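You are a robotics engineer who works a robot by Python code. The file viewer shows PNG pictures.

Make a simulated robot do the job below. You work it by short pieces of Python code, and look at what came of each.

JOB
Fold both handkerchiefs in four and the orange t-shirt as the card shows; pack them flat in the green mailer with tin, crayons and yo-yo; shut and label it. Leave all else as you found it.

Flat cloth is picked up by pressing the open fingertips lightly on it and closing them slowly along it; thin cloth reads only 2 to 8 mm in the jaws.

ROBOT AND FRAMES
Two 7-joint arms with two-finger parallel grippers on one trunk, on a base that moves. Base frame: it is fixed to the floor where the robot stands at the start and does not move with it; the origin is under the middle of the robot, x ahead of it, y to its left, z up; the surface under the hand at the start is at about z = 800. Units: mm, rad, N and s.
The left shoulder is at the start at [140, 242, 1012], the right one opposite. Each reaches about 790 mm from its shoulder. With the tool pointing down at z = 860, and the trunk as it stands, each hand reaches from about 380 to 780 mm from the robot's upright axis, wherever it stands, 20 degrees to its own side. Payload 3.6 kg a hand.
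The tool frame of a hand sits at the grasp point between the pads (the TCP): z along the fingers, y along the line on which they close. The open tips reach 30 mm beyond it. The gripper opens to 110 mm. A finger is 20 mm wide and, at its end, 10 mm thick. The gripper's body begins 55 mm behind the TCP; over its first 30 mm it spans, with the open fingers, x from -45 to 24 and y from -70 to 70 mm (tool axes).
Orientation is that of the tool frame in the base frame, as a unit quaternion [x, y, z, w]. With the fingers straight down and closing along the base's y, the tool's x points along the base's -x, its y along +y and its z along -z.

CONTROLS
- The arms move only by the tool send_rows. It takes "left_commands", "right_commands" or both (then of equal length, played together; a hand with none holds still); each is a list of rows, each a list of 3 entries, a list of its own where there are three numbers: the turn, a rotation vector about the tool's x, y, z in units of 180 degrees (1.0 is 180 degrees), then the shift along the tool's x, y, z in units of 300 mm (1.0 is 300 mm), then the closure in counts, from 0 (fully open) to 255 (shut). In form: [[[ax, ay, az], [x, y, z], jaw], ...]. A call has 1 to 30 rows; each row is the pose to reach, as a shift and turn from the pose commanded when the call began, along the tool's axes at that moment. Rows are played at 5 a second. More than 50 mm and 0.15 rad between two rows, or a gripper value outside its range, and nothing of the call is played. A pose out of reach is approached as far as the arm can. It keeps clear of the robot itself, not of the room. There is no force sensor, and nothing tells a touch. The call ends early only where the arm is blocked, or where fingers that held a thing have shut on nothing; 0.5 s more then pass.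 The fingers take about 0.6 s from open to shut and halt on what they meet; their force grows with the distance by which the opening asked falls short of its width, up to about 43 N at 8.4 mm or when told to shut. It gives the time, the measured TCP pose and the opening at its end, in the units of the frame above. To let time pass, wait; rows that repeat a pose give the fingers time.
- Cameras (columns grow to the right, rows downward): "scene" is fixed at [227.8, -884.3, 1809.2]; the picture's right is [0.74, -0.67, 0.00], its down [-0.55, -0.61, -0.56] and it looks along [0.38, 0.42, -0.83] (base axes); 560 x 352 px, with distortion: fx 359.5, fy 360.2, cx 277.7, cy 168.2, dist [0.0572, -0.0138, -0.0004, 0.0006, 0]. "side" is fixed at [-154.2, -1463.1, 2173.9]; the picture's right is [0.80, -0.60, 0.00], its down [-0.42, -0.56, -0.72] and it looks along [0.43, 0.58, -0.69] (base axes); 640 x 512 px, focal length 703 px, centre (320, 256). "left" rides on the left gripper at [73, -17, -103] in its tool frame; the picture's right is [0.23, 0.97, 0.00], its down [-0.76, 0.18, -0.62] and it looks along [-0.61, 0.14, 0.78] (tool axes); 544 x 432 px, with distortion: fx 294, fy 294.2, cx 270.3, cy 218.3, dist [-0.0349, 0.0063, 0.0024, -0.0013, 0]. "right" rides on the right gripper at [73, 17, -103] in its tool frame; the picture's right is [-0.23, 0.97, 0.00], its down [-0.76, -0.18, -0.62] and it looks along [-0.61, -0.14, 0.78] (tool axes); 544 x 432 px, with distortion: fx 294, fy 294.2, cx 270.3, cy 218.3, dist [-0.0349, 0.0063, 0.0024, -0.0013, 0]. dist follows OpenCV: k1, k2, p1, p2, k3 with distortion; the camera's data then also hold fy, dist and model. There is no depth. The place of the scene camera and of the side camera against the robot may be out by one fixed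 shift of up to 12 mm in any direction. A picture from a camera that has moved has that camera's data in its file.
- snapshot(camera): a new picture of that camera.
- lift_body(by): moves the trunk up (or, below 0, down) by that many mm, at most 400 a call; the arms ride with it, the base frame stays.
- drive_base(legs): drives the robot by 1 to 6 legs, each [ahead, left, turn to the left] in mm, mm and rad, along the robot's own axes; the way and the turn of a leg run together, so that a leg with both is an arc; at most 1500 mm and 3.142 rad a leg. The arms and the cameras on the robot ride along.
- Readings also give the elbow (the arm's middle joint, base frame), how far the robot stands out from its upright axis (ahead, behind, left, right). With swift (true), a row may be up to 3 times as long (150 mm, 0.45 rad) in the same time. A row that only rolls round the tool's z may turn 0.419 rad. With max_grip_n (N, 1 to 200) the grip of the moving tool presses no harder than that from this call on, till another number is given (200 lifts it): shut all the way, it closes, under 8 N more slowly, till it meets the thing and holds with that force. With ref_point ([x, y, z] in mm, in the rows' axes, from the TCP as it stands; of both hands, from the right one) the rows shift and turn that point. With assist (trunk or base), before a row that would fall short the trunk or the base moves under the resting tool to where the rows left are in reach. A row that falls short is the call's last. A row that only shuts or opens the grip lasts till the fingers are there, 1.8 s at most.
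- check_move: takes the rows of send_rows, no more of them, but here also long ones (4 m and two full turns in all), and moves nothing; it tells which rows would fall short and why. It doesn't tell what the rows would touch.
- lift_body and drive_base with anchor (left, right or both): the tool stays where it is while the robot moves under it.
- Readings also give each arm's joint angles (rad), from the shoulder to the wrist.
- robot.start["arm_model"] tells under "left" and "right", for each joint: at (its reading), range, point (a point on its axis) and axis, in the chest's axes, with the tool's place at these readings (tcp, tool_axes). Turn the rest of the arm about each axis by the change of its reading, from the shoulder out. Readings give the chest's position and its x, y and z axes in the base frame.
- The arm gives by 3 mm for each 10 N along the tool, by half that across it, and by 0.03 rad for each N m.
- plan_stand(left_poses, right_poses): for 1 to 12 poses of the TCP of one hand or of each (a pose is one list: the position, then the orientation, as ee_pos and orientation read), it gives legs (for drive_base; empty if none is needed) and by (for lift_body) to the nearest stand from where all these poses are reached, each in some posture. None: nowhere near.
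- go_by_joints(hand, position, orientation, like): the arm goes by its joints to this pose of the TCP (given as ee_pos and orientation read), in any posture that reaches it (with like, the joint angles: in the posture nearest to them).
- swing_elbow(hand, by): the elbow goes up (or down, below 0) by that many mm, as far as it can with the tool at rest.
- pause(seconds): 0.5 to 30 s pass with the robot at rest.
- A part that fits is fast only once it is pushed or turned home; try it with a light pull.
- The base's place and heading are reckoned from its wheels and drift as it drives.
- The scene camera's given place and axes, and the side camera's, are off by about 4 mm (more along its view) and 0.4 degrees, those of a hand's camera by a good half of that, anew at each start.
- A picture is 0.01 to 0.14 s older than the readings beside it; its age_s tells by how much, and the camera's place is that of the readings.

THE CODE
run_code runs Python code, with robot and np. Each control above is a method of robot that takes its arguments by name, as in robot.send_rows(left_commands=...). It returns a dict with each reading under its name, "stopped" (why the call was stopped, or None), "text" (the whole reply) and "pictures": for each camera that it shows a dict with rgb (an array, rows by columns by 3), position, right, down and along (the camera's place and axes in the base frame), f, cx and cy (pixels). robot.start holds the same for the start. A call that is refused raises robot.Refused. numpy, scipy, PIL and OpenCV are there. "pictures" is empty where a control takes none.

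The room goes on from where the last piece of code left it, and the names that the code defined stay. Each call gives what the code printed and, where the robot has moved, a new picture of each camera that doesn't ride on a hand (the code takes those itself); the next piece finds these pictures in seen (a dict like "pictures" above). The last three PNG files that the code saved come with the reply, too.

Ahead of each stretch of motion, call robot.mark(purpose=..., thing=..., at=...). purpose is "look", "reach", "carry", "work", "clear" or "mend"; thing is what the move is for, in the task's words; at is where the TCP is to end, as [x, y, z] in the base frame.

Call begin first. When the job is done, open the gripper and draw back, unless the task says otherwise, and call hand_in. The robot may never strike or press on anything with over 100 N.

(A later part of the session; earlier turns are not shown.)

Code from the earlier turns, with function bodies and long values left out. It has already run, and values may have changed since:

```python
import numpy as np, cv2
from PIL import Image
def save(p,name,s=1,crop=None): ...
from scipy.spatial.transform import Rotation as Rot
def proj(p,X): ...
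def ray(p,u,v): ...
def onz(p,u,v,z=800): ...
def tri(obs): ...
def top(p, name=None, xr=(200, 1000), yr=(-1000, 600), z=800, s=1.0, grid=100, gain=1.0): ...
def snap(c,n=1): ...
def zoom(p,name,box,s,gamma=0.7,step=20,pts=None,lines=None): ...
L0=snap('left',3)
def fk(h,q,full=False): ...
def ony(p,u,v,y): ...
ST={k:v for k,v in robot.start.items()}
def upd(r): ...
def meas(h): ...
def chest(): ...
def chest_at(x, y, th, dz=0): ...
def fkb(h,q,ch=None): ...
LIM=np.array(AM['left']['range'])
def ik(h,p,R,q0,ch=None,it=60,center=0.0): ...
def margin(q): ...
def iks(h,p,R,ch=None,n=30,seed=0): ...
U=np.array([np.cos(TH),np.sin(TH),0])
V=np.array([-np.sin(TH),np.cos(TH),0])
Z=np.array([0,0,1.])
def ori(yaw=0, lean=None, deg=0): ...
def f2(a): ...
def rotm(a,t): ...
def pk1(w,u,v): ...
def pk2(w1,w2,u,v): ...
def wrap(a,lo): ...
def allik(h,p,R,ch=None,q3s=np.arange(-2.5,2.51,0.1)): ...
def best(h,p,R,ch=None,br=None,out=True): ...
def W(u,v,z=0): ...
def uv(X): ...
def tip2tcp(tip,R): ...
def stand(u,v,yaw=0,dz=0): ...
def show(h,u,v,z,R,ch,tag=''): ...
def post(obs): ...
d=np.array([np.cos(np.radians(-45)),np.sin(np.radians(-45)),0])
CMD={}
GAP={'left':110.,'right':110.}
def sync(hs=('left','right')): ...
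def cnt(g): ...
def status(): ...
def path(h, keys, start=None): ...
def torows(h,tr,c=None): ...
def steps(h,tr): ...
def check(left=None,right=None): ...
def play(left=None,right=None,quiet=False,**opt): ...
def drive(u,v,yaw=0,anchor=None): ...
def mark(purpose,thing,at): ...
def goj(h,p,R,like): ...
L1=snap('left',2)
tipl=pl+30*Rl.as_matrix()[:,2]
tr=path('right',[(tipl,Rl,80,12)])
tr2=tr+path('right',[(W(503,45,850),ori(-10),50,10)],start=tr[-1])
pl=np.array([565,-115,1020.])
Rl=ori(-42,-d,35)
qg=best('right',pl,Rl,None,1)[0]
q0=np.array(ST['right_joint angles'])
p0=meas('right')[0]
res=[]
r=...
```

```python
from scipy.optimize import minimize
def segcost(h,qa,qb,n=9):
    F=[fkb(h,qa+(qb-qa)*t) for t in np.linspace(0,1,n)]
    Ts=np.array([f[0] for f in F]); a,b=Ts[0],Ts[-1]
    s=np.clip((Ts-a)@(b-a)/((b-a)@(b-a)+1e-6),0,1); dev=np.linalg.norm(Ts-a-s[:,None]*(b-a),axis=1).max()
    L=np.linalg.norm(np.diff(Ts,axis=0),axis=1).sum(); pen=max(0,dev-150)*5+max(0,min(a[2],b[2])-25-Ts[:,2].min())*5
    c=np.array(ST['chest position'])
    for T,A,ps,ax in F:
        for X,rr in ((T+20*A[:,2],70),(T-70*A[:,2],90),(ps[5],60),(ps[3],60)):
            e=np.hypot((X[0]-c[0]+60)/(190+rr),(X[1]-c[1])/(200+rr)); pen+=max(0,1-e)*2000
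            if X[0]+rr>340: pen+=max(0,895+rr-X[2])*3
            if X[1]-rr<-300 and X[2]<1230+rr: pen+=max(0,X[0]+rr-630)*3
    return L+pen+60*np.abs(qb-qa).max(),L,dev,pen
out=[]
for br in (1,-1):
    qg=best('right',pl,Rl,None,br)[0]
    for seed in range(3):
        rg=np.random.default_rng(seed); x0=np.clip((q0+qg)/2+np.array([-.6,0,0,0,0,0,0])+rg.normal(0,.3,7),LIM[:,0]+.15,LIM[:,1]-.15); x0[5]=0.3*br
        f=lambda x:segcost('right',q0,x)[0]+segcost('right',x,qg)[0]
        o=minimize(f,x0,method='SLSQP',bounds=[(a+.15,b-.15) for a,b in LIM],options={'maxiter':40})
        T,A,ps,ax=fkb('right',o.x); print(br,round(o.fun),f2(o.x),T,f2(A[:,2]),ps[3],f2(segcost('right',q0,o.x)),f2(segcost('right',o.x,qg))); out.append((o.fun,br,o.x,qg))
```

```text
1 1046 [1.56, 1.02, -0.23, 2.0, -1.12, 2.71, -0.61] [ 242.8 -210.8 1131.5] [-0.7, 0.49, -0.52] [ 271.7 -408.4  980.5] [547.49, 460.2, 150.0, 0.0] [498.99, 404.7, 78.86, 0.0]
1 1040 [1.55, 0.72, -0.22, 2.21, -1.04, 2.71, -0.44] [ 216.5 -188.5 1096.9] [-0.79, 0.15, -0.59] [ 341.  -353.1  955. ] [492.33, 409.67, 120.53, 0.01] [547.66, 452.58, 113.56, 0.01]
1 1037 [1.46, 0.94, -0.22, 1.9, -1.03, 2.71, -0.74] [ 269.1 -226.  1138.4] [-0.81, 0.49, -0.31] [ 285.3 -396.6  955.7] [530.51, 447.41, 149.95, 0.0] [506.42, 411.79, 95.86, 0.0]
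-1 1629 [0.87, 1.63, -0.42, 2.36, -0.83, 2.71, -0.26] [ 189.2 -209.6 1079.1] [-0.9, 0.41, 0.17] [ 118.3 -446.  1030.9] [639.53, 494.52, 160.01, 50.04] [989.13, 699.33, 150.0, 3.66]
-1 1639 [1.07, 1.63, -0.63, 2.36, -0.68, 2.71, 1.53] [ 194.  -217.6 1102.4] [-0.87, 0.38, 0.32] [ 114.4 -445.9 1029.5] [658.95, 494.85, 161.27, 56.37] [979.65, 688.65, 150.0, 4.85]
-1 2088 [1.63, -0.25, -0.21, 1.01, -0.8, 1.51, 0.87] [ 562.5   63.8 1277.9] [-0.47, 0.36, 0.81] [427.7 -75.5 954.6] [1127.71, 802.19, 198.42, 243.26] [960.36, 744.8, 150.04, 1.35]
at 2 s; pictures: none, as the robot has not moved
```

```python
def segd(X,a,b):
    s=np.clip((X-a)@(b-a)/((b-a)@(b-a)),0,1); return np.linalg.norm(X-a-s*(b-a))
def selfpen(h,qa,qb):
    pen=0;m=1e9
    for t in np.linspace(0,1,7):
        T,A,ps,ax=fkb(h,qa+(qb-qa)*t)
        for X in (T+A@[0,60,30],T+A@[0,-60,30],T+A@[85,0,-103]):
            dd=min(segd(X,ps[1],ps[3])-60,np.linalg.norm(X-ps[1])-85); m=min(m,dd); pen+=max(0,75-dd)*5
    return pen,m
qg=best('right',pl,Rl,None,1)[0]; out2=[]
for x0 in [o[2] for o in out[:3]]:
    f=lambda x:segcost('right',q0,x)[0]+segcost('right',x,qg)[0]+selfpen('right',q0,x)[0]+selfpen('right',x,qg)[0]
    o=minimize(f,x0,method='SLSQP',bounds=[(a+.15,b-.15) for a,b in LIM],options={'maxiter':40})
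    T,A,ps,ax=fkb('right',o.x); print(round(o.fun),f2(o.x),T,f2(A[:,2]),ps[3],f2(segcost('right',q0,o.x)),f2(segcost('right',o.x,qg)),selfpen('right',q0,o.x),selfpen('right',o.x,qg)); out2.append((o.fun,o.x))
```

```text
1042 [1.56, 0.72, -0.3, 1.93, -1.13, 2.71, -1.26] [ 283.5 -181.7 1129.4] [-0.85, 0.35, -0.4] [ 342.8 -351.3  955.1] [548.09, 459.92, 147.96, 0.0] [494.05, 404.26, 111.02, 0.0] (0, np.float64(78.09525147600957)) (0, np.float64(75.00047136267))
1056 [1.6, 0.56, -0.36, 1.92, -1.19, 2.71, -1.29] [ 294.1 -149.4 1126.4] [-0.87, 0.25, -0.42] [ 375.4 -313.   955.3] [566.74, 475.18, 146.86, 0.0] [489.13, 402.97, 119.25, 0.0] (0, np.float64(78.34277486054489)) (0, np.float64(75.19072472271691))
1039 [1.46, 0.93, -0.22, 1.92, -0.99, 2.71, -1.13] [ 260.3 -227.5 1139.5] [-0.84, 0.45, -0.32] [ 287.8 -394.9  955. ] [520.39, 437.73, 144.7, 0.0] [518.63, 423.57, 99.52, 0.0] (0, np.float64(76.07986904567196)) (0, np.float64(82.87322471486186))
at 2 s; pictures: none, as the robot has not moved
```

```python
qv=out2[0][1]; T,A,_,_=fkb('right',qv)
mark('reach','orange t-shirt',pl)
r=goj('right',T,Rot.from_matrix(A),qv)
r=goj('right',pl,Rl,qg)
R2=snap('right',4)
im=zoom(R2,None,(0,0,544,300),3,step=0); Image.fromarray(im[::-1,::-1]).save('a.png')
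```

```text
l uv [ 506.4  233.  1033.8] tip [ 506.4  233.  1003.8] err [-0.  -0.9  0.3] 0.002 gap 110.0 q [2.53, 0.5, -1.7, 1.68, 2.83, -2.08, 1.88] el [ 372.2  485.2 1175.1]
r uv [ 298.5 -156.5 1129.7] tip [ 272.3 -148.3 1117.6] err [0. 0. 0.] 0.0 gap 110.0 q [2.31, 1.13, -1.39, 1.93, -1.19, 2.87, -2.12] el [ 281.1 -392.2 1078. ]
base [ -5.2 117.3] 0.5 chest [ 117.9  119.2 1018.3] t 6.1 stopped None
l uv [ 506.4  233.  1033.7] tip [ 506.4  233.  1003.7] err [-0.  -0.9  0.2] 0.002 gap 110.0 q [2.53, 0.5, -1.7, 1.68, 2.83, -2.09, 1.89] el [ 372.2  485.2 1175.1]
r uv [ 572.5  -65.5 1020.1] tip [585.6 -76.6 995.5] err [0. 0. 0.] 0.0 gap 110.0 q [2.56, 0.54, -1.83, 1.84, -2.34, 2.14, -1.96] el [ 366.8 -257.  1175.9]
base [ -5.2 117.3] 0.5 chest [ 118.3  119.3 1017.2] t 8.0 stopped None
at 8 s; pictures: scene, side, a.png
```

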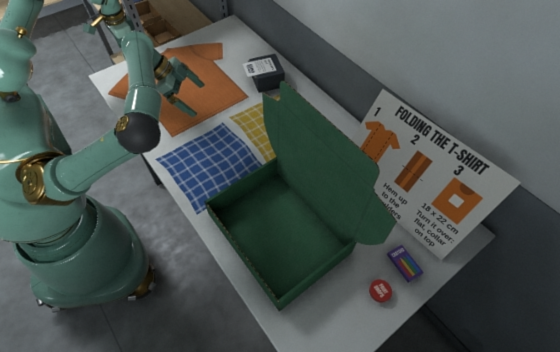

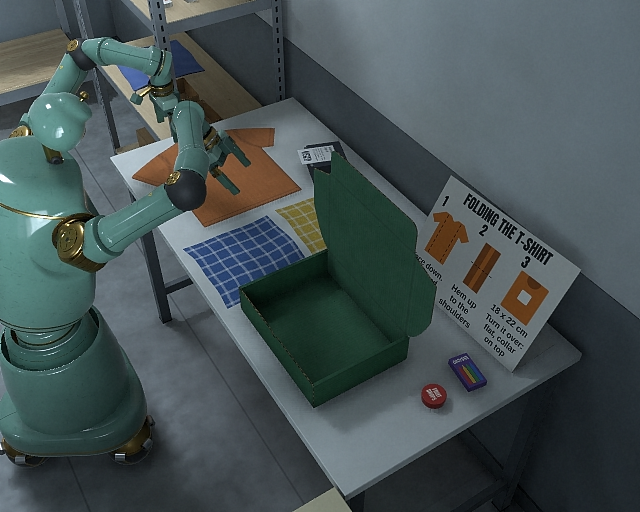

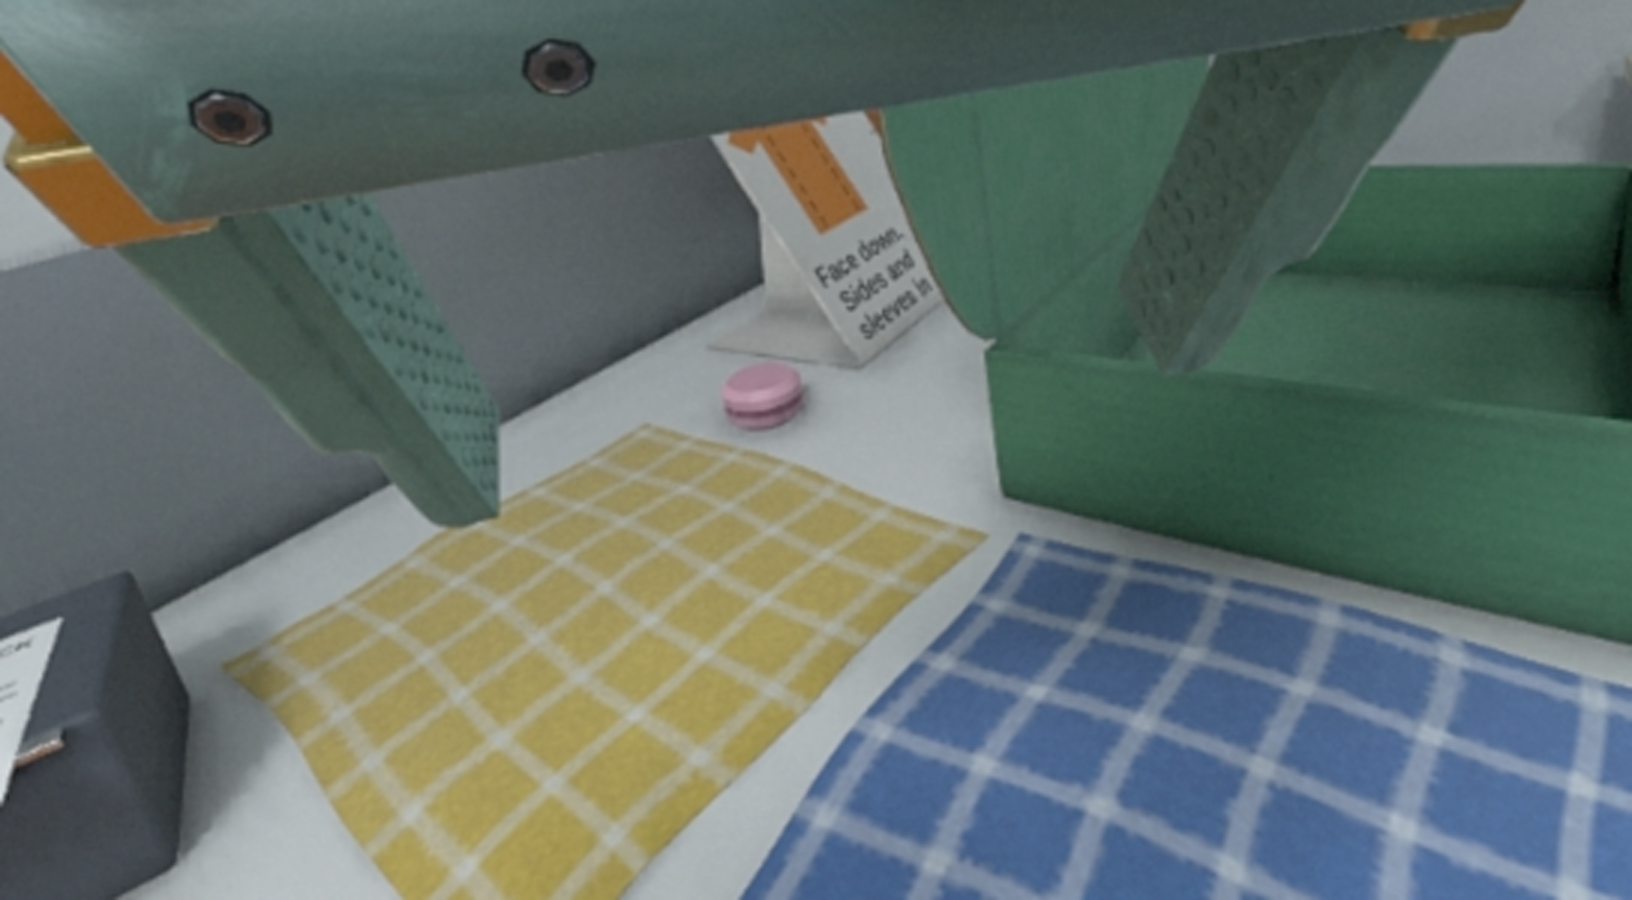

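```python
def topu(p,name=None,ur=(350,1050),vr=(-450,520),z=800,s=1.5,grid=50,gamma=0.8,pts=None,lines=None):
    us=np.arange(ur[1],ur[0],-1/s); vs=np.arange(vr[1],vr[0],-1/s)
    VV,UU=np.meshgrid(vs,us); Wd=UU[...,None]*U+VV[...,None]*V+z*Z
    q=proj(p,Wd).astype(np.float32)
    dd=(Wd-p['position']); zz=dd@p['along']; q[(zz<=0)|(np.hypot(dd@p['right'],dd@p['down'])>1.5*zz)]=-100
    im=cv2.remap(p['rgb'],q[...,0],q[...,1],cv2.INTER_CUBIC); im=(255*(im/255.)**gamma).astype(np.uint8)
    f=lambda u,v:(int(round((vr[1]-v)*s)),int(round((ur[1]-u)*s)))
    if grid:
        o=im.copy(); gu=range(int(np.ceil(ur[0]/grid))*grid,int(ur[1])+1,grid); gv=range(int(np.ceil(vr[0]/grid))*grid,int(vr[1])+1,grid)
        for u in gu: cv2.line(o,f(u,vr[0]),f(u,vr[1]),(0,255,255),1)
        for v in gv: cv2.line(o,f(ur[0],v),f(ur[1],v),(0,255,255),1)
        im=cv2.addWeighted(o,0.25,im,0.75,0)
        for u in gu: cv2.putText(im,str(u),(2,f(u,0)[1]-2),0,0.42,(255,255,0),1)
        for v in gv: cv2.putText(im,str(v),(f(0,v)[0]+2,13),0,0.42,(255,255,0),1)
    for a in (pts or []): cv2.circle(im,f(a[0],a[1]),3,(255,0,255),-1)
    for L in (lines or []): cv2.polylines(im,[np.array([f(a[0],a[1]) for a in L],np.int32)],False,(255,0,255),1)
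    if name: Image.fromarray(im).save(name)
    return im
def flip(p,name,s=2.5,box=(0,0,544,320),gamma=0.8,**k):
    im=zoom(p,None,box,s,step=0,gamma=gamma,**k)[::-1,::-1].copy()
    if name: Image.fromarray(im).save(name)
    return im
S2=snap('side',4);C2=snap('scene',4)
topu(R2,'a.png',ur=(450,1080),vr=(-520,100),s=1.8)
topu(L1,'b.png',ur=(370,850),vr=(-100,560),s=2)
topu(S2,'c.png',ur=(350,1080),vr=(-450,560),s=1.5)
```

```text
at 8 s; pictures: a.png, b.png, c.png
```

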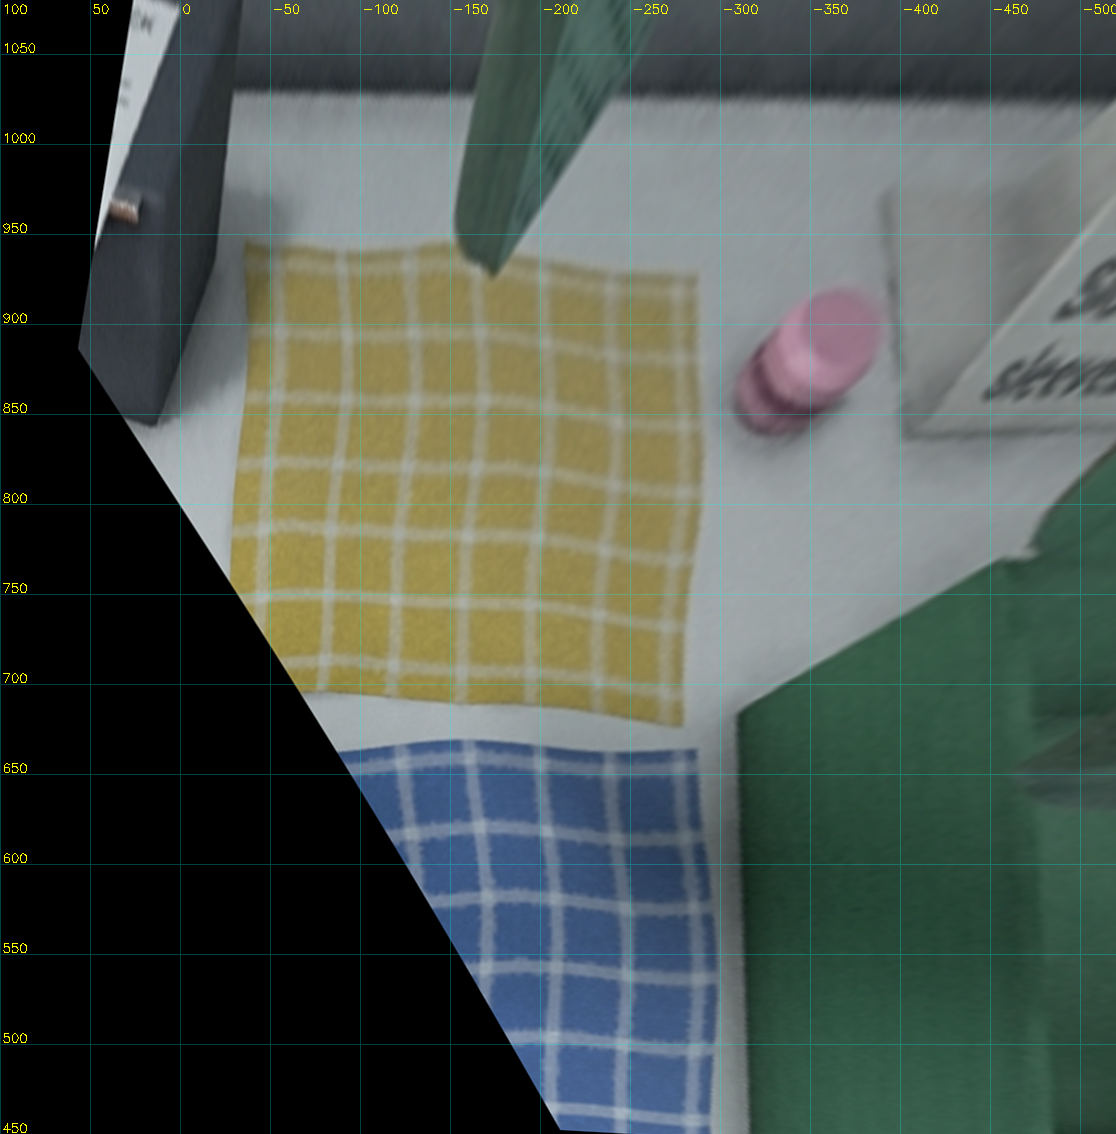

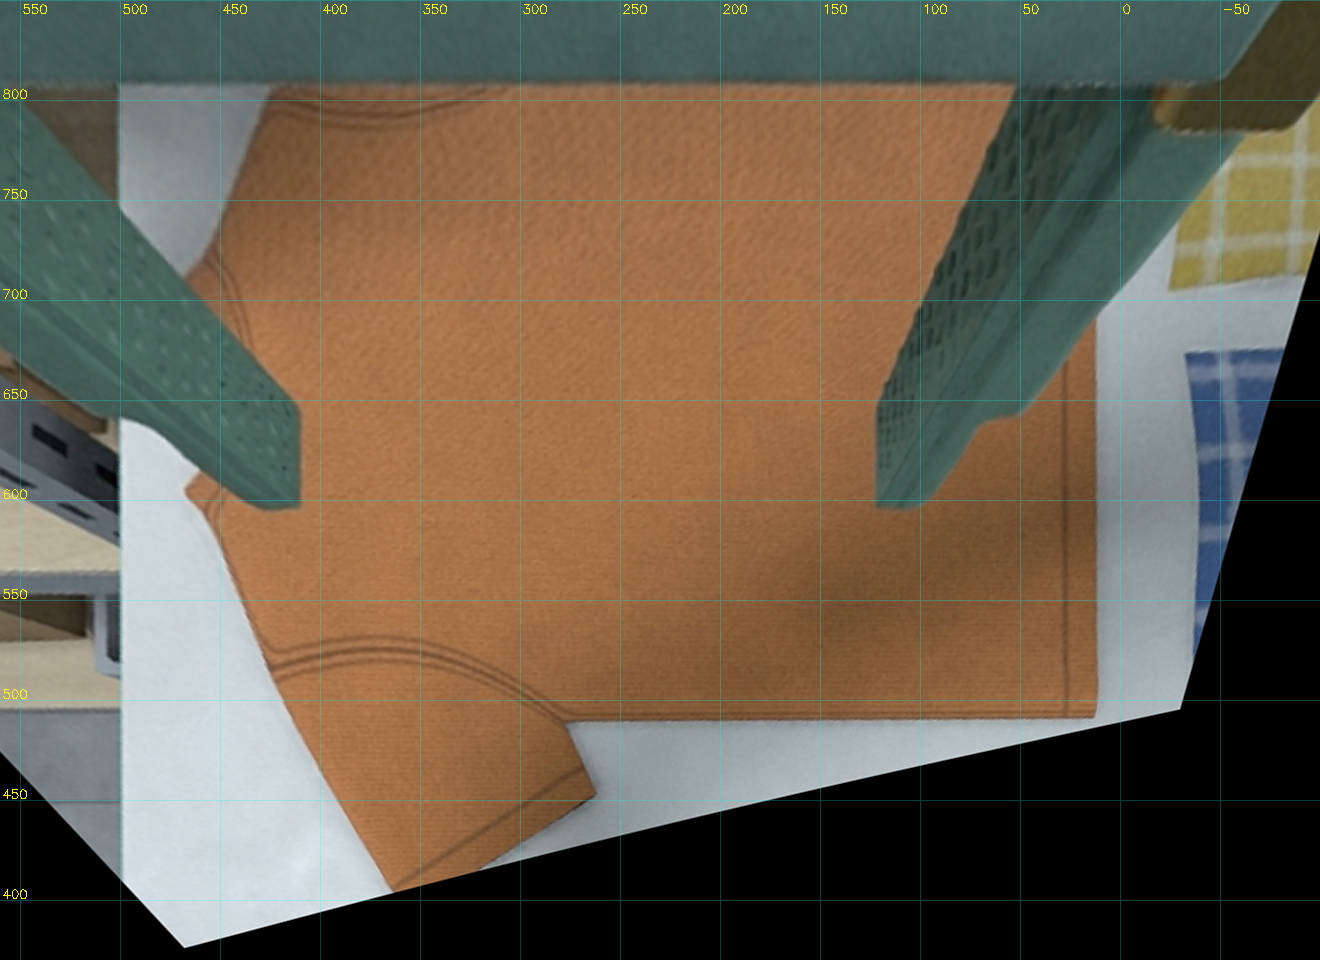

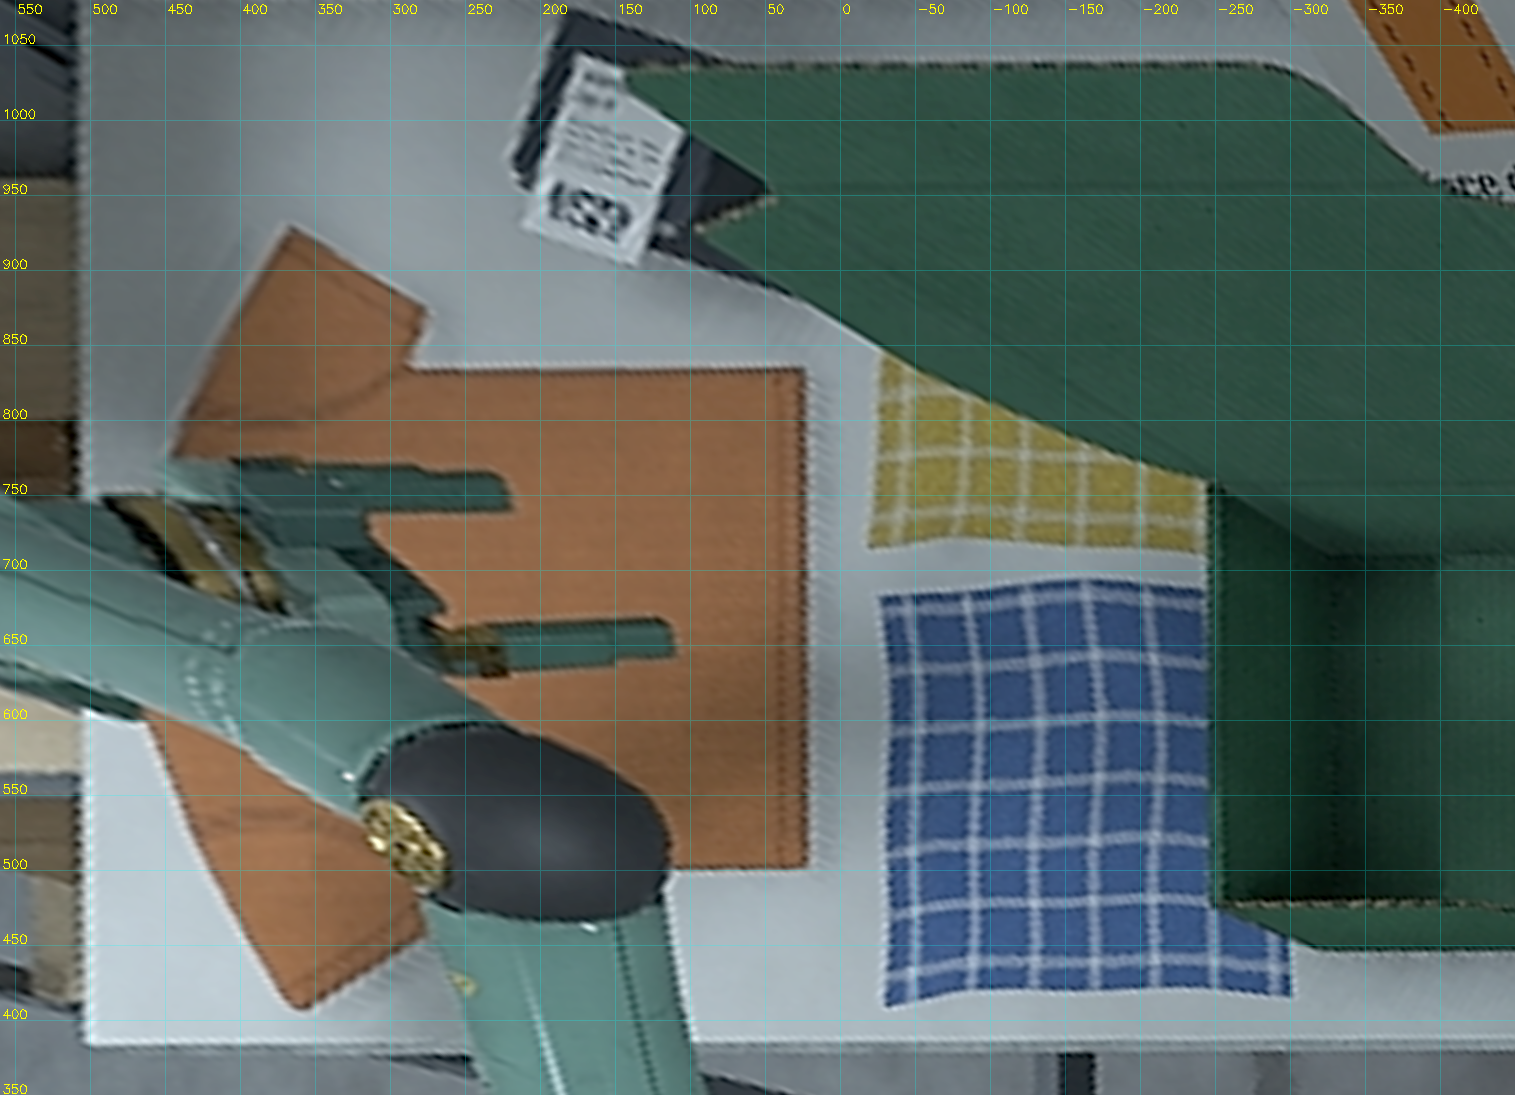

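```python
RLs=ori(30); RRs=ori(0)
tl=path('left',[(W(422,333,850),RLs,46,9)]); tr=path('right',[(W(503,44,850),RRs,46,9)])
check(tl,tr)
mark('reach','orange t-shirt',W(422,333,832))
play(tl,tr)
L3=snap('left',3);R3=snap('right',3)
flip(L3,'a.png',2);flip(R3,'b.png',2)
a=topu(L3,None,ur=(370,520),vr=(230,420),s=4,grid=10,z=803);b=topu(R3,None,ur=(450,600),vr=(-50,140),s=4,grid=10,z=803)
Image.fromarray(np.hstack([a,b])).save('c.png')
```

```text
left 9 rows, max step [22.36, 0.06]
right 9 rows, max step [21.71, 0.11]
every row is in reach
l uv [421.4 332.7 880.4] tip [421.5 332.7 850.4] err [-0.6 -0.3  0.4] 0.005 gap 46.2 q [2.42, 0.96, -1.9, 2.33, 2.37, -1.74, 2.36] el [ 316.7  601.8 1100. ]
r uv [503.3  44.1 879.8] tip [503.3  44.3 849.8] err [ 0.3  0.1 -0.2] 0.007 gap 45.9 q [2.15, 0.46, -1.66, 1.86, -1.95, 1.84, -2.34] el [ 422.  -234.3 1077.2]
base [ -5.2 117.3] 0.5 chest [ 118.3  119.2 1017.3] t 10.3 stopped None
at 10 s; pictures: scene, side, a.png, b.png, c.png
```

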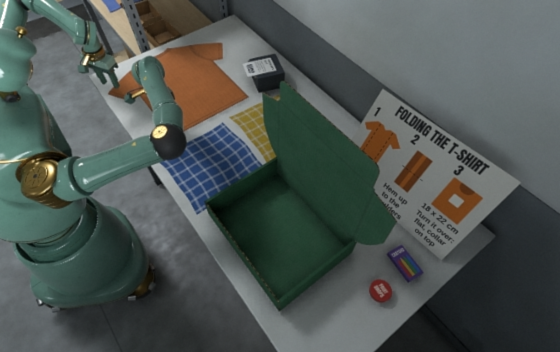

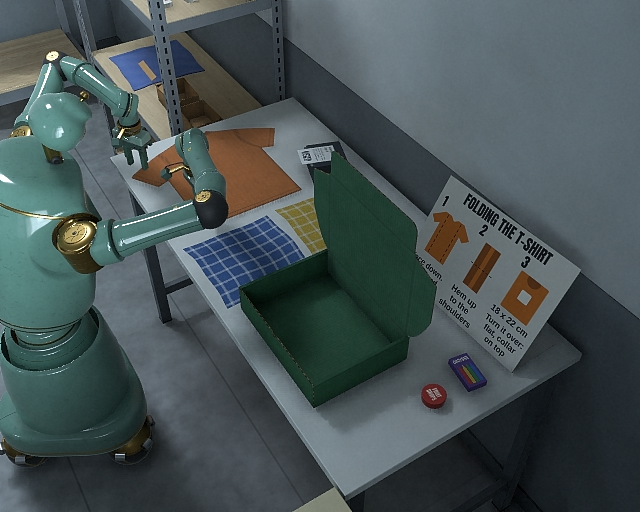

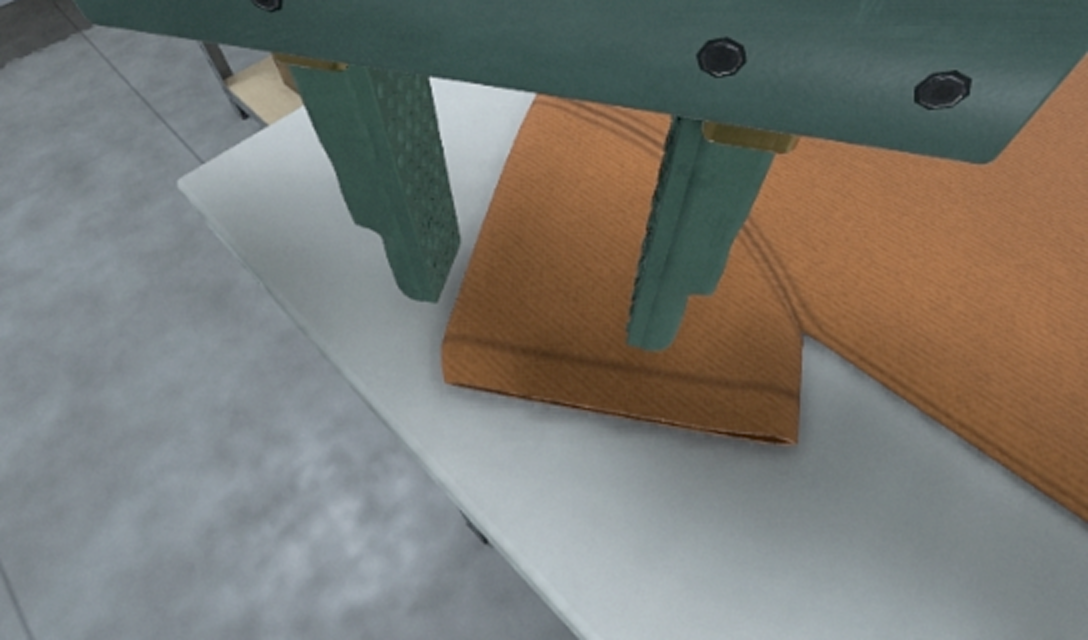

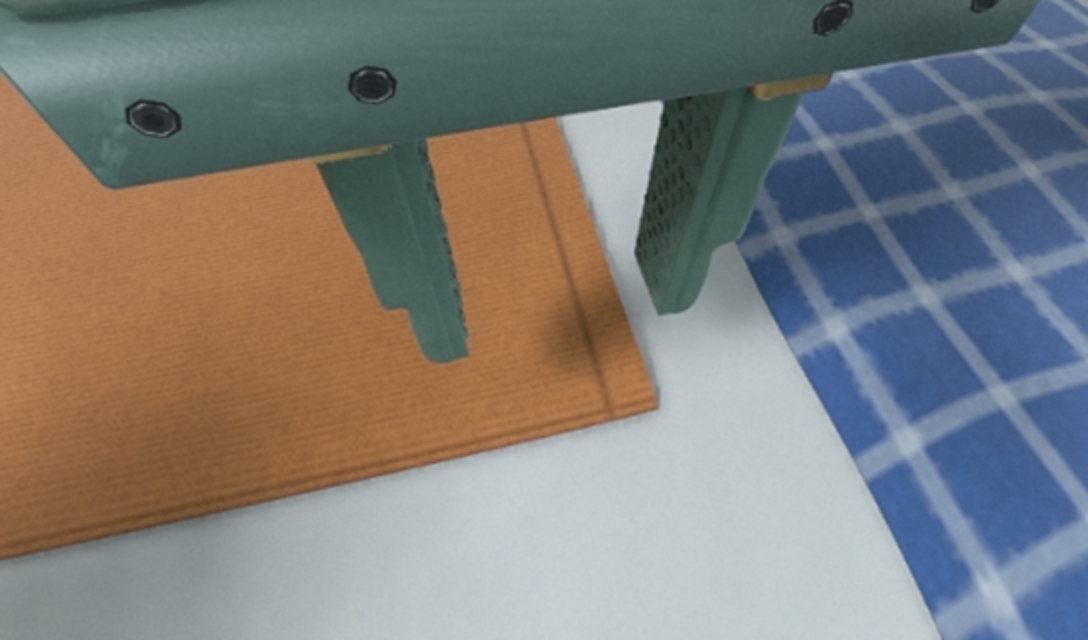

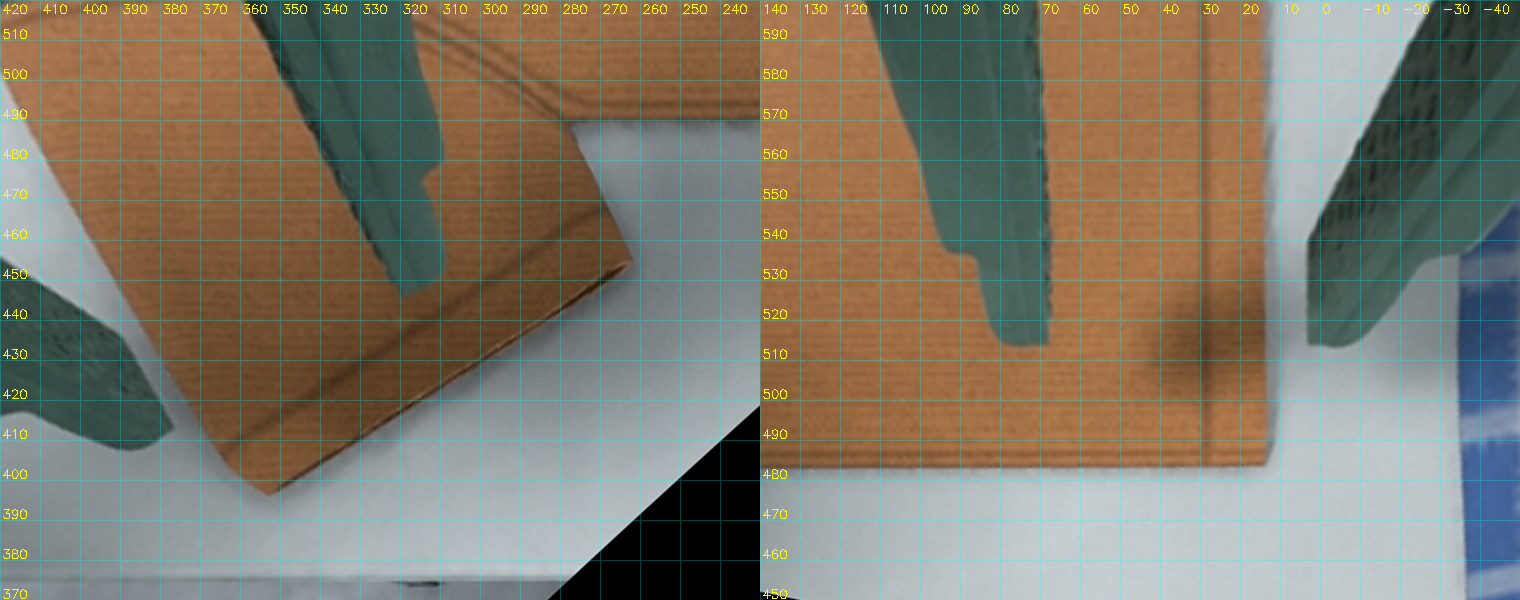

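```python
def fingers(h,pose=None,gap=None,dz=0):
    p,R=pose or meas(h); g=ST[h+'_finger_gap'] if gap is None else gap; L=[]
    for s in (1,-1):
        L.append([p+R.apply([x,s*(g/2+y),30])+dz*Z for x,y in ((10,0),(10,10),(-10,10),(-10,0),(10,0))])
        L.append([p+R.apply([10,s*g/2,z]) for z in (30,-30)])
    return L
a=zoom(L3,None,(190,90,380,220),5,step=10,lines=fingers('left'));b=zoom(R3,None,(170,90,360,220),5,step=10,lines=fingers('right'))
Image.fromarray(np.vstack([a,b])).save('a.png')
def px(p,u,v,z): return tuple(proj(p,W(u,v,z)))
print(uv(tri([(L3,*px(L3,454.5,262,803)),(L1,*px(L1,453,262,800)),(L0,*proj(L0,[474,221,800]))])[0]))
print(uv(tri([(L3,*px(L3,490,277.5,803)),(L1,*px(L1,489.5,277,800)),(L0,*proj(L0,[512,232,800]))])[0]))
```

```text
[453.2 261.3 803.2]
[490.  276.6 801.2]
at 10 s; pictures: a.png
```

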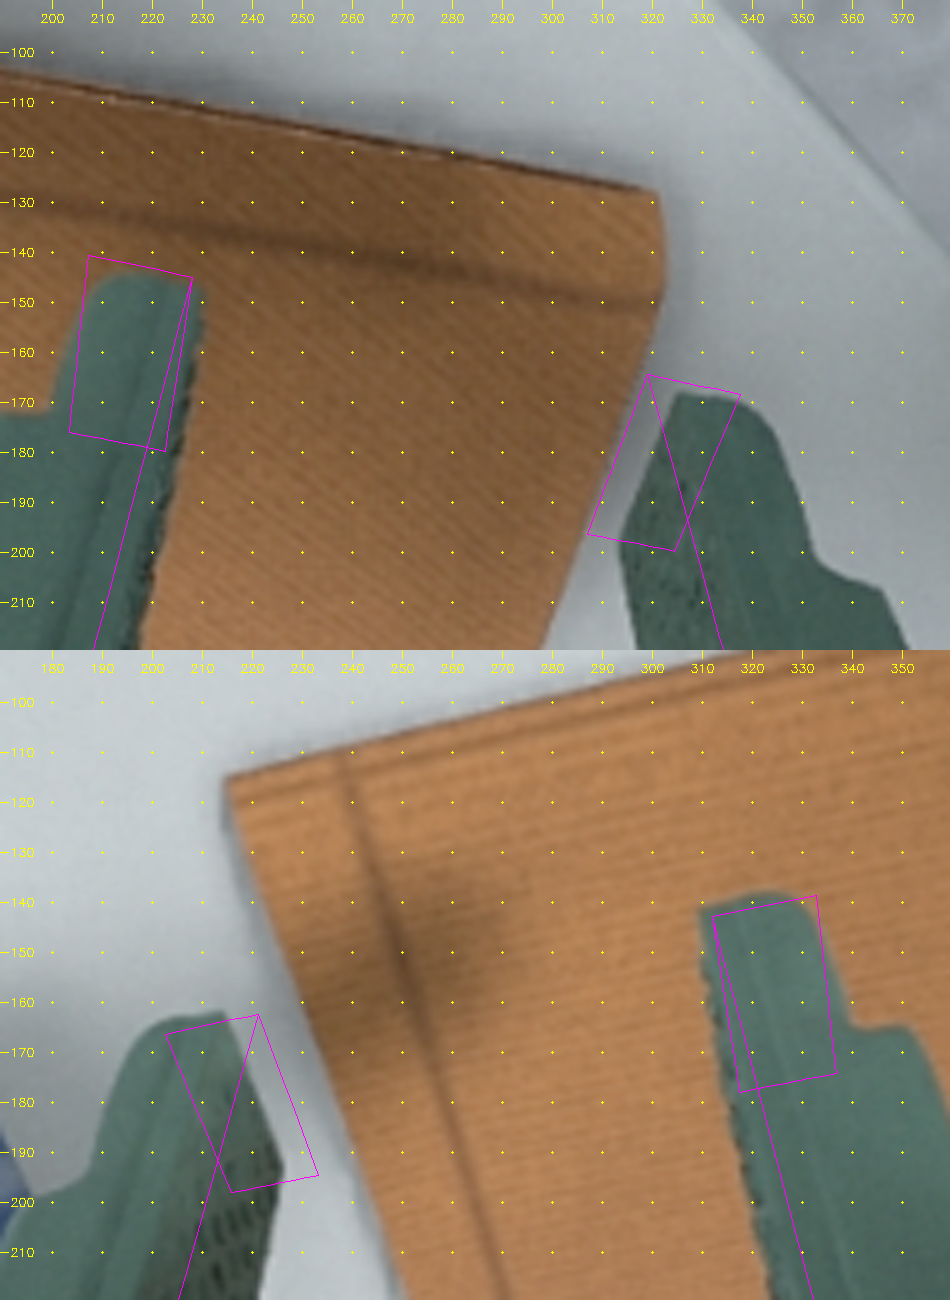

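```python
CORR={'left':(-2.0,-1.5),'right':(2.3,0.5)}
def hs(h,n=3):
    p=snap(h,n); p['position']=p['position']+CORR[h][0]*p['right']+CORR[h][1]*p['down']; return p
def tip(h): return CMD[h][0]+30*CMD[h][1].as_matrix()[:,2]
def zerr(h): return round(float(meas(h)[0][2]-CMD[h][0][2]),1)
mark('reach','orange t-shirt',W(422,329,831))
play(path('left',[(W(422,329,807),None,None,4)]),path('right',[(W(496,47,807),None,None,4)]))
for z in (804,802,800):
    play(path('left',[(W(422,329,z),None,None,1)]),path('right',[(W(496,47,z),None,None,1)]),quiet=True)
    print(z,zerr('left'),zerr('right'))
L4=hs('left');R4=hs('right')
Image.fromarray(np.vstack([flip(L4,None,4,(130,60,430,260)),flip(R4,None,4,(120,60,420,260))])).save('a.png')
```

```text
l uv [422.1 328.9 837.3] tip [422.2 328.9 807.3] err [ 0.1 -0.1  0.3] 0.006 gap 46.2 q [2.3, 0.95, -1.93, 2.35, 2.19, -1.66, 2.36] el [ 328.9  598.9 1076.9]
r uv [495.4  47.2 837. ] tip [495.5  47.3 807. ] err [-0.6  0.2  0. ] 0.006 gap 45.9 q [2.07, 0.46, -1.7, 1.91, -2.01, 1.77, -2.26] el [ 426.1 -233.9 1052. ]
base [ -5.2 117.3] 0.5 chest [ 118.1  119.4 1017.3] t 11.6 stopped None
804 0.0 0.1
802 1.1 0.3
800 2.6 0.2
at 13 s; pictures: scene, side, a.png
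```

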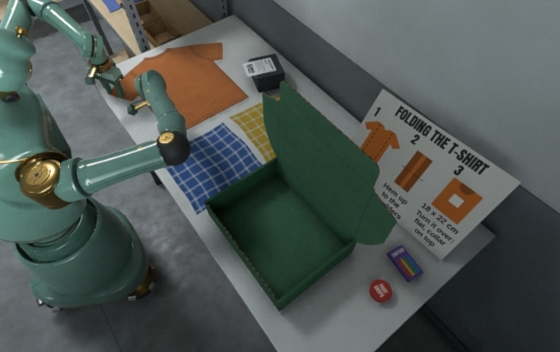

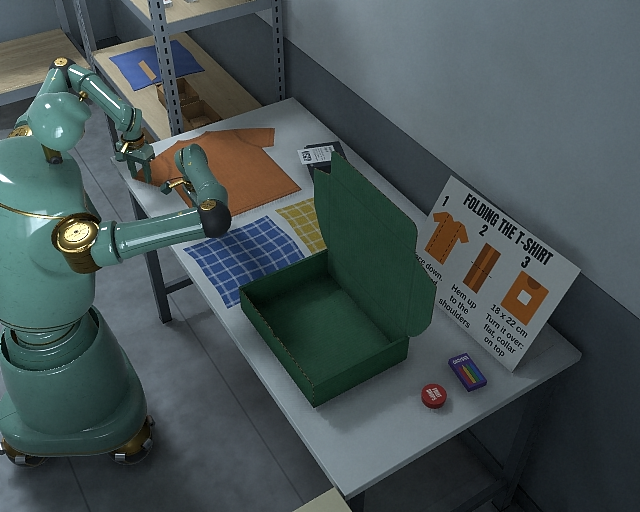

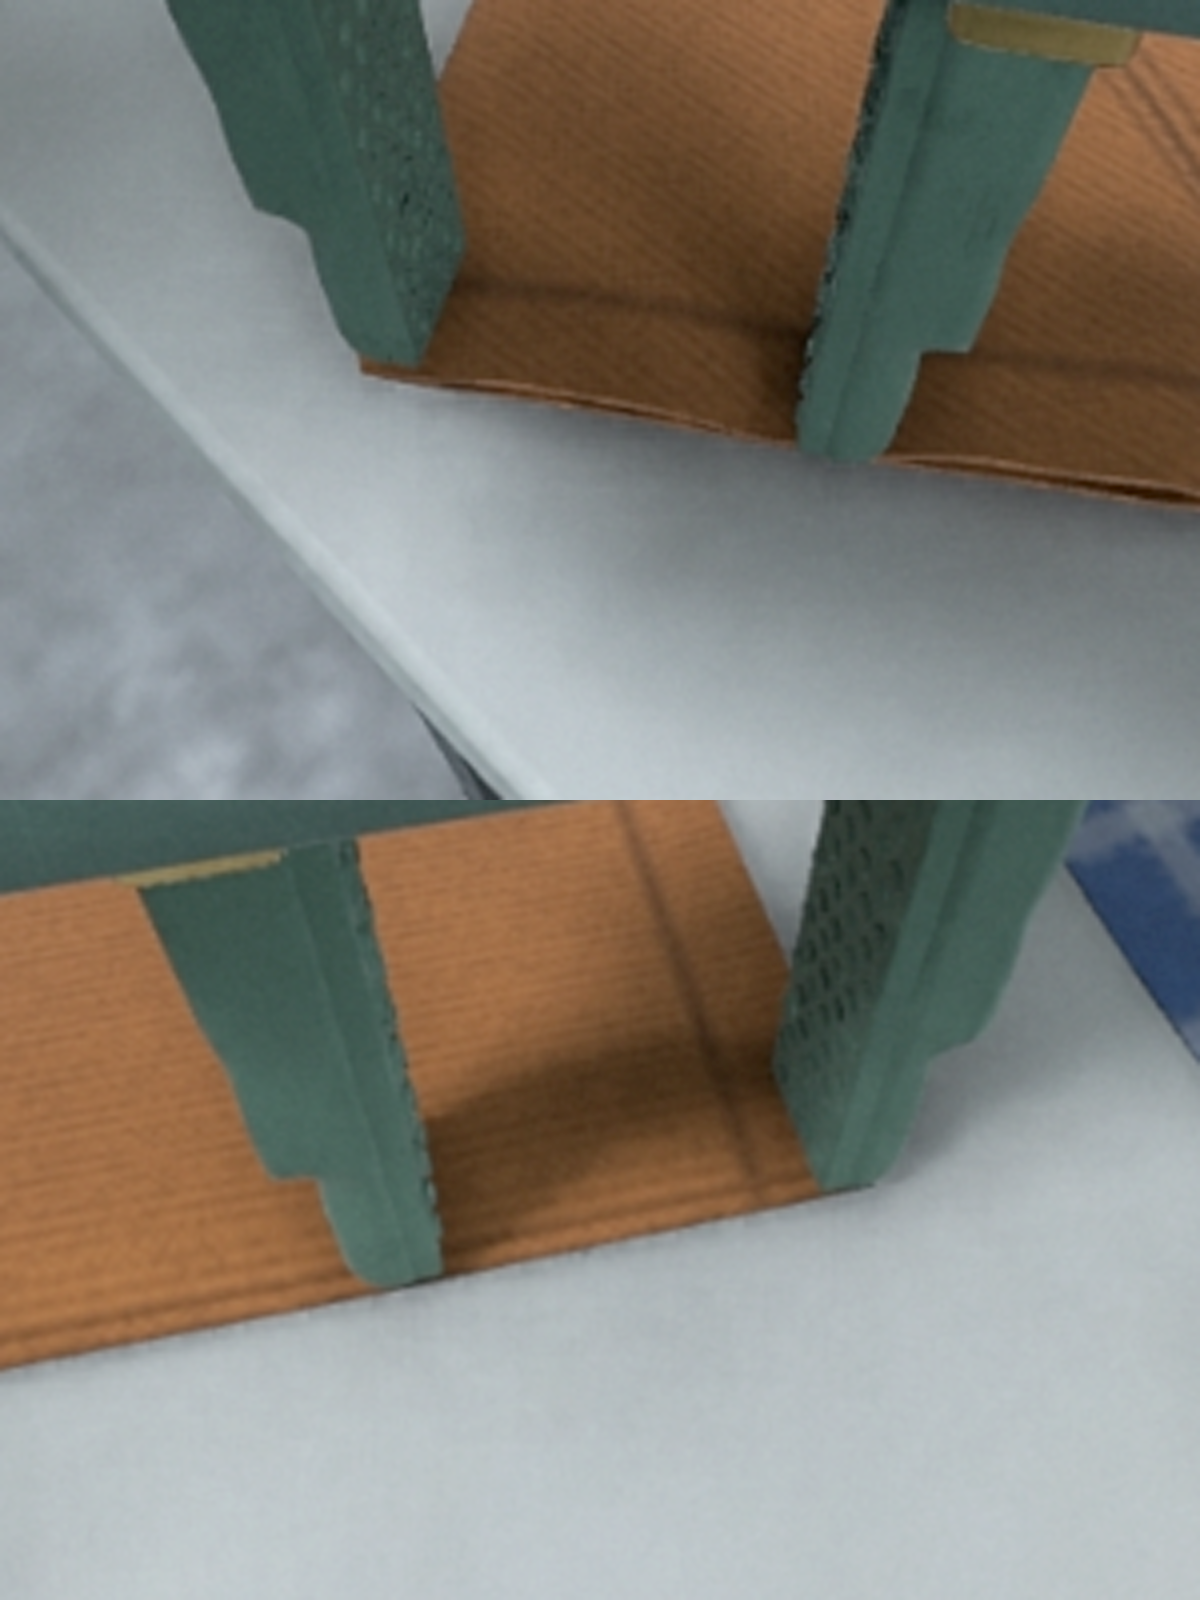

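```python
def touch(hh,want=1.8,step=2.0,maxd=12):
    # lower the named hands until each reads 'want' mm of give
    d=0
    while d<maxd:
        todo=[h for h in hh if zerr(h)<want-0.5]
        if not todo: break
        play(**{h:path(h,[(tip(h)-Z*(step if zerr(h)<0.7 else max(want-zerr(h),0.8)),None,None,1)]) for h in todo},quiet=True); d+=step
        print({h:(round(float(tip(h)[2]),1),zerr(h)) for h in hh})
touch(['right'],step=2.5)
def closing(h,shift=None,rate=6.5,dz=0):
    g=GAP[h]; n=max(1,int(round((g-13)/rate))); t0=tip(h); sh=np.zeros(3) if shift is None else np.array(shift,float); sh=sh+dz*Z
    return path(h,[(t0+sh*(g-13)/g,None,13,n)])+[(tip2tcp(t0+sh,CMD[h][1]),CMD[h][1],0.)]*3
mark('work','orange t-shirt',CMD['left'][0])
yl=CMD['left'][1].as_matrix()[:,1]
play(closing('left',-yl*18,dz=0.5),closing('right',V*18))
L5=hs('left');R5=hs('right')
Image.fromarray(np.vstack([flip(L5,None,3,(70,20,470,280)),flip(R5,None,3,(70,20,470,280))])).save('a.png')
```

```text
{'right': (797.5, 1.7)}
l uv [430.5 313.  832.7] tip [430.6 313.1 802.7] err [-0.5 -0.4  2.2] 0.005 gap 4.7 q [2.25, 0.88, -1.9, 2.31, 2.17, -1.65, 2.4] el [ 346.4  584.4 1075. ]
r uv [496.2  65.4 829. ] tip [496.2  65.5 799. ] err [0.2 0.4 1.5] 0.003 gap 4.0 q [2.03, 0.4, -1.68, 1.86, -2.04, 1.78, -2.24] el [ 433.5 -216.1 1043.9]
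base [ -5.2 117.3] 0.5 chest [ 117.4  119.4 1017.9] t 15.5 stopped None
at 16 s; pictures: scene, side, a.png
```

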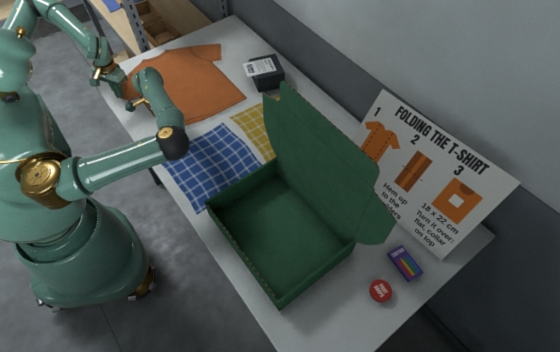

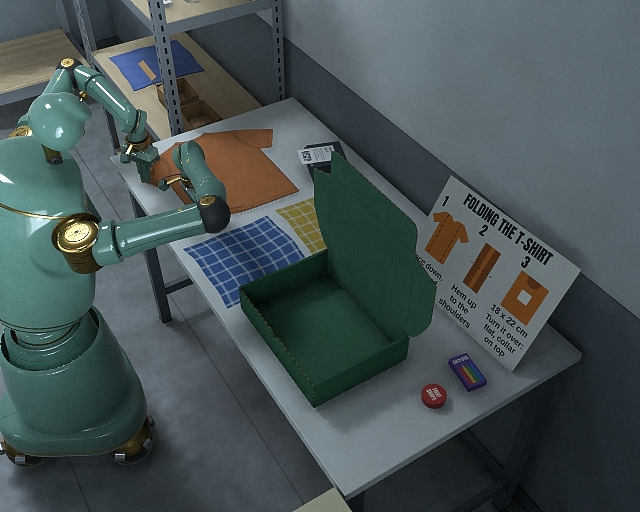

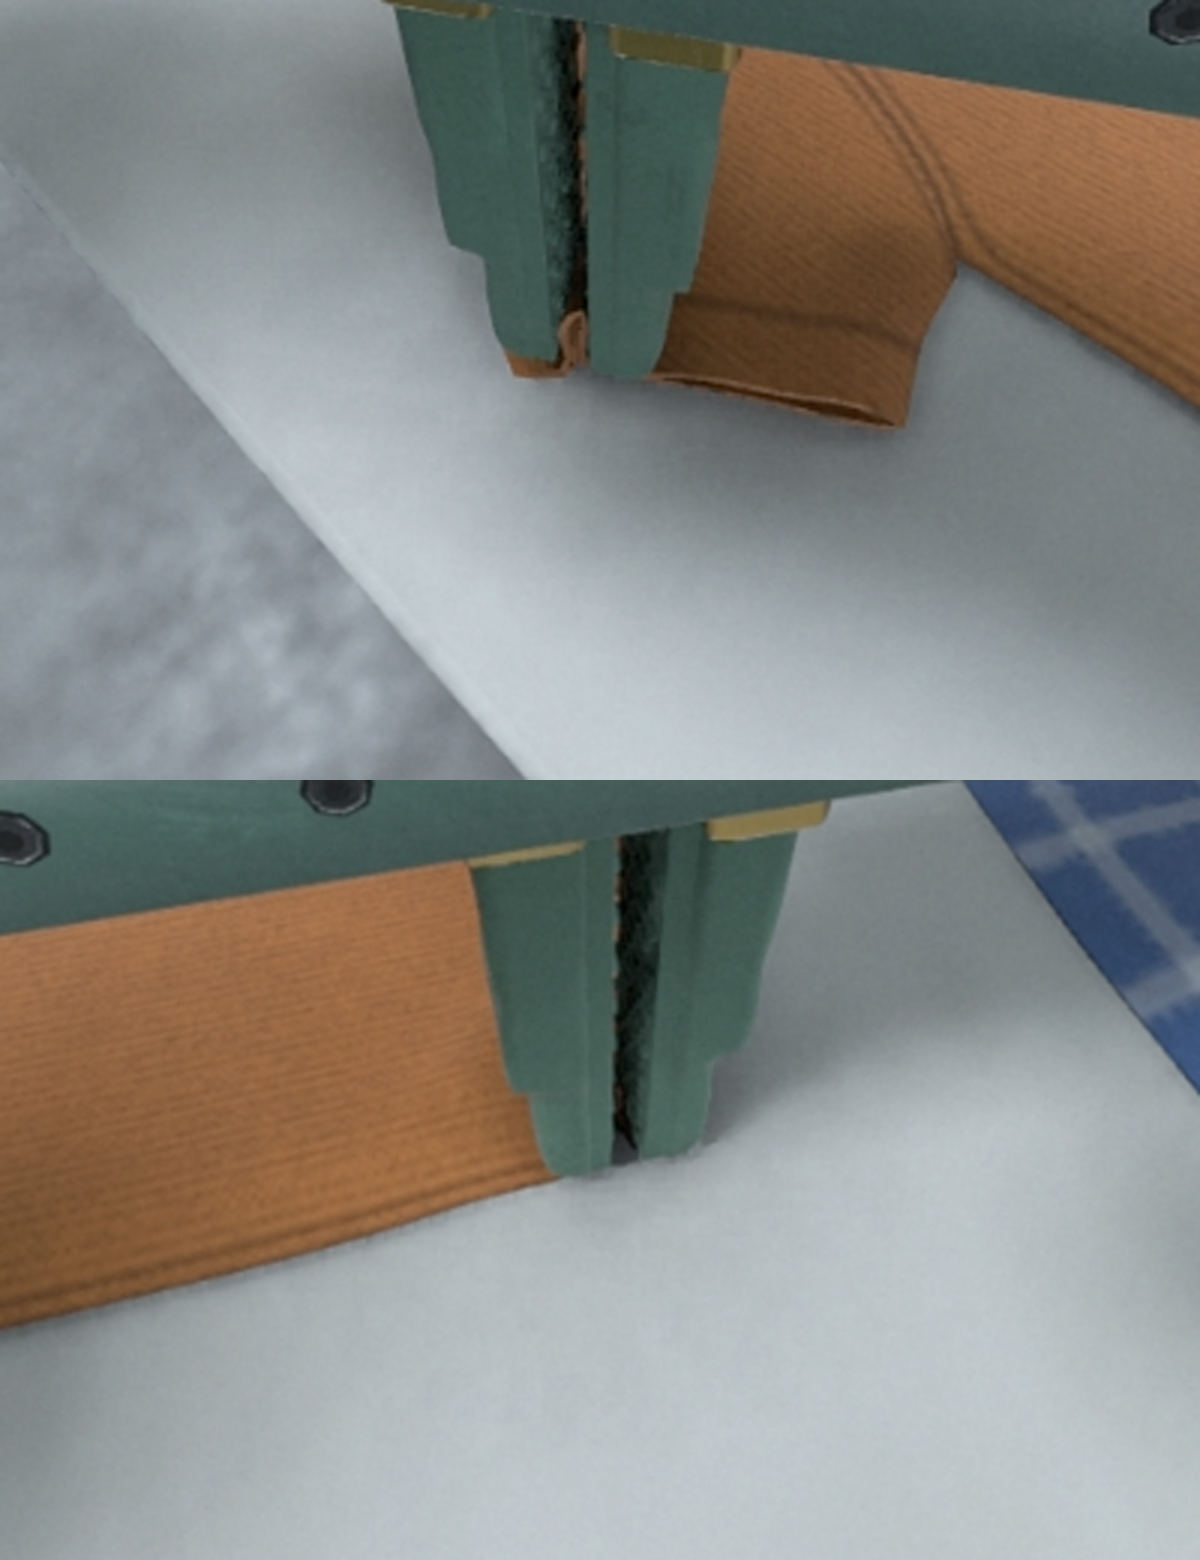

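```python
S3=snap('side',4);C3=snap('scene',4)
def both(name='a.png',ur=(350,980),vr=(-60,540),s=1.3,**k):
    global SS,CC
    SS=snap('side',4);CC=snap('scene',4)
    Image.fromarray(np.hstack([topu(SS,None,ur,vr,s=s,**k),topu(CC,None,ur,vr,s=s,**k)])).save(name)
both()
zoom(R5,'b.png',(230,110,310,220),9,step=0,gamma=0.5)
```

```text
at 16 s; pictures: a.png, b.png
```

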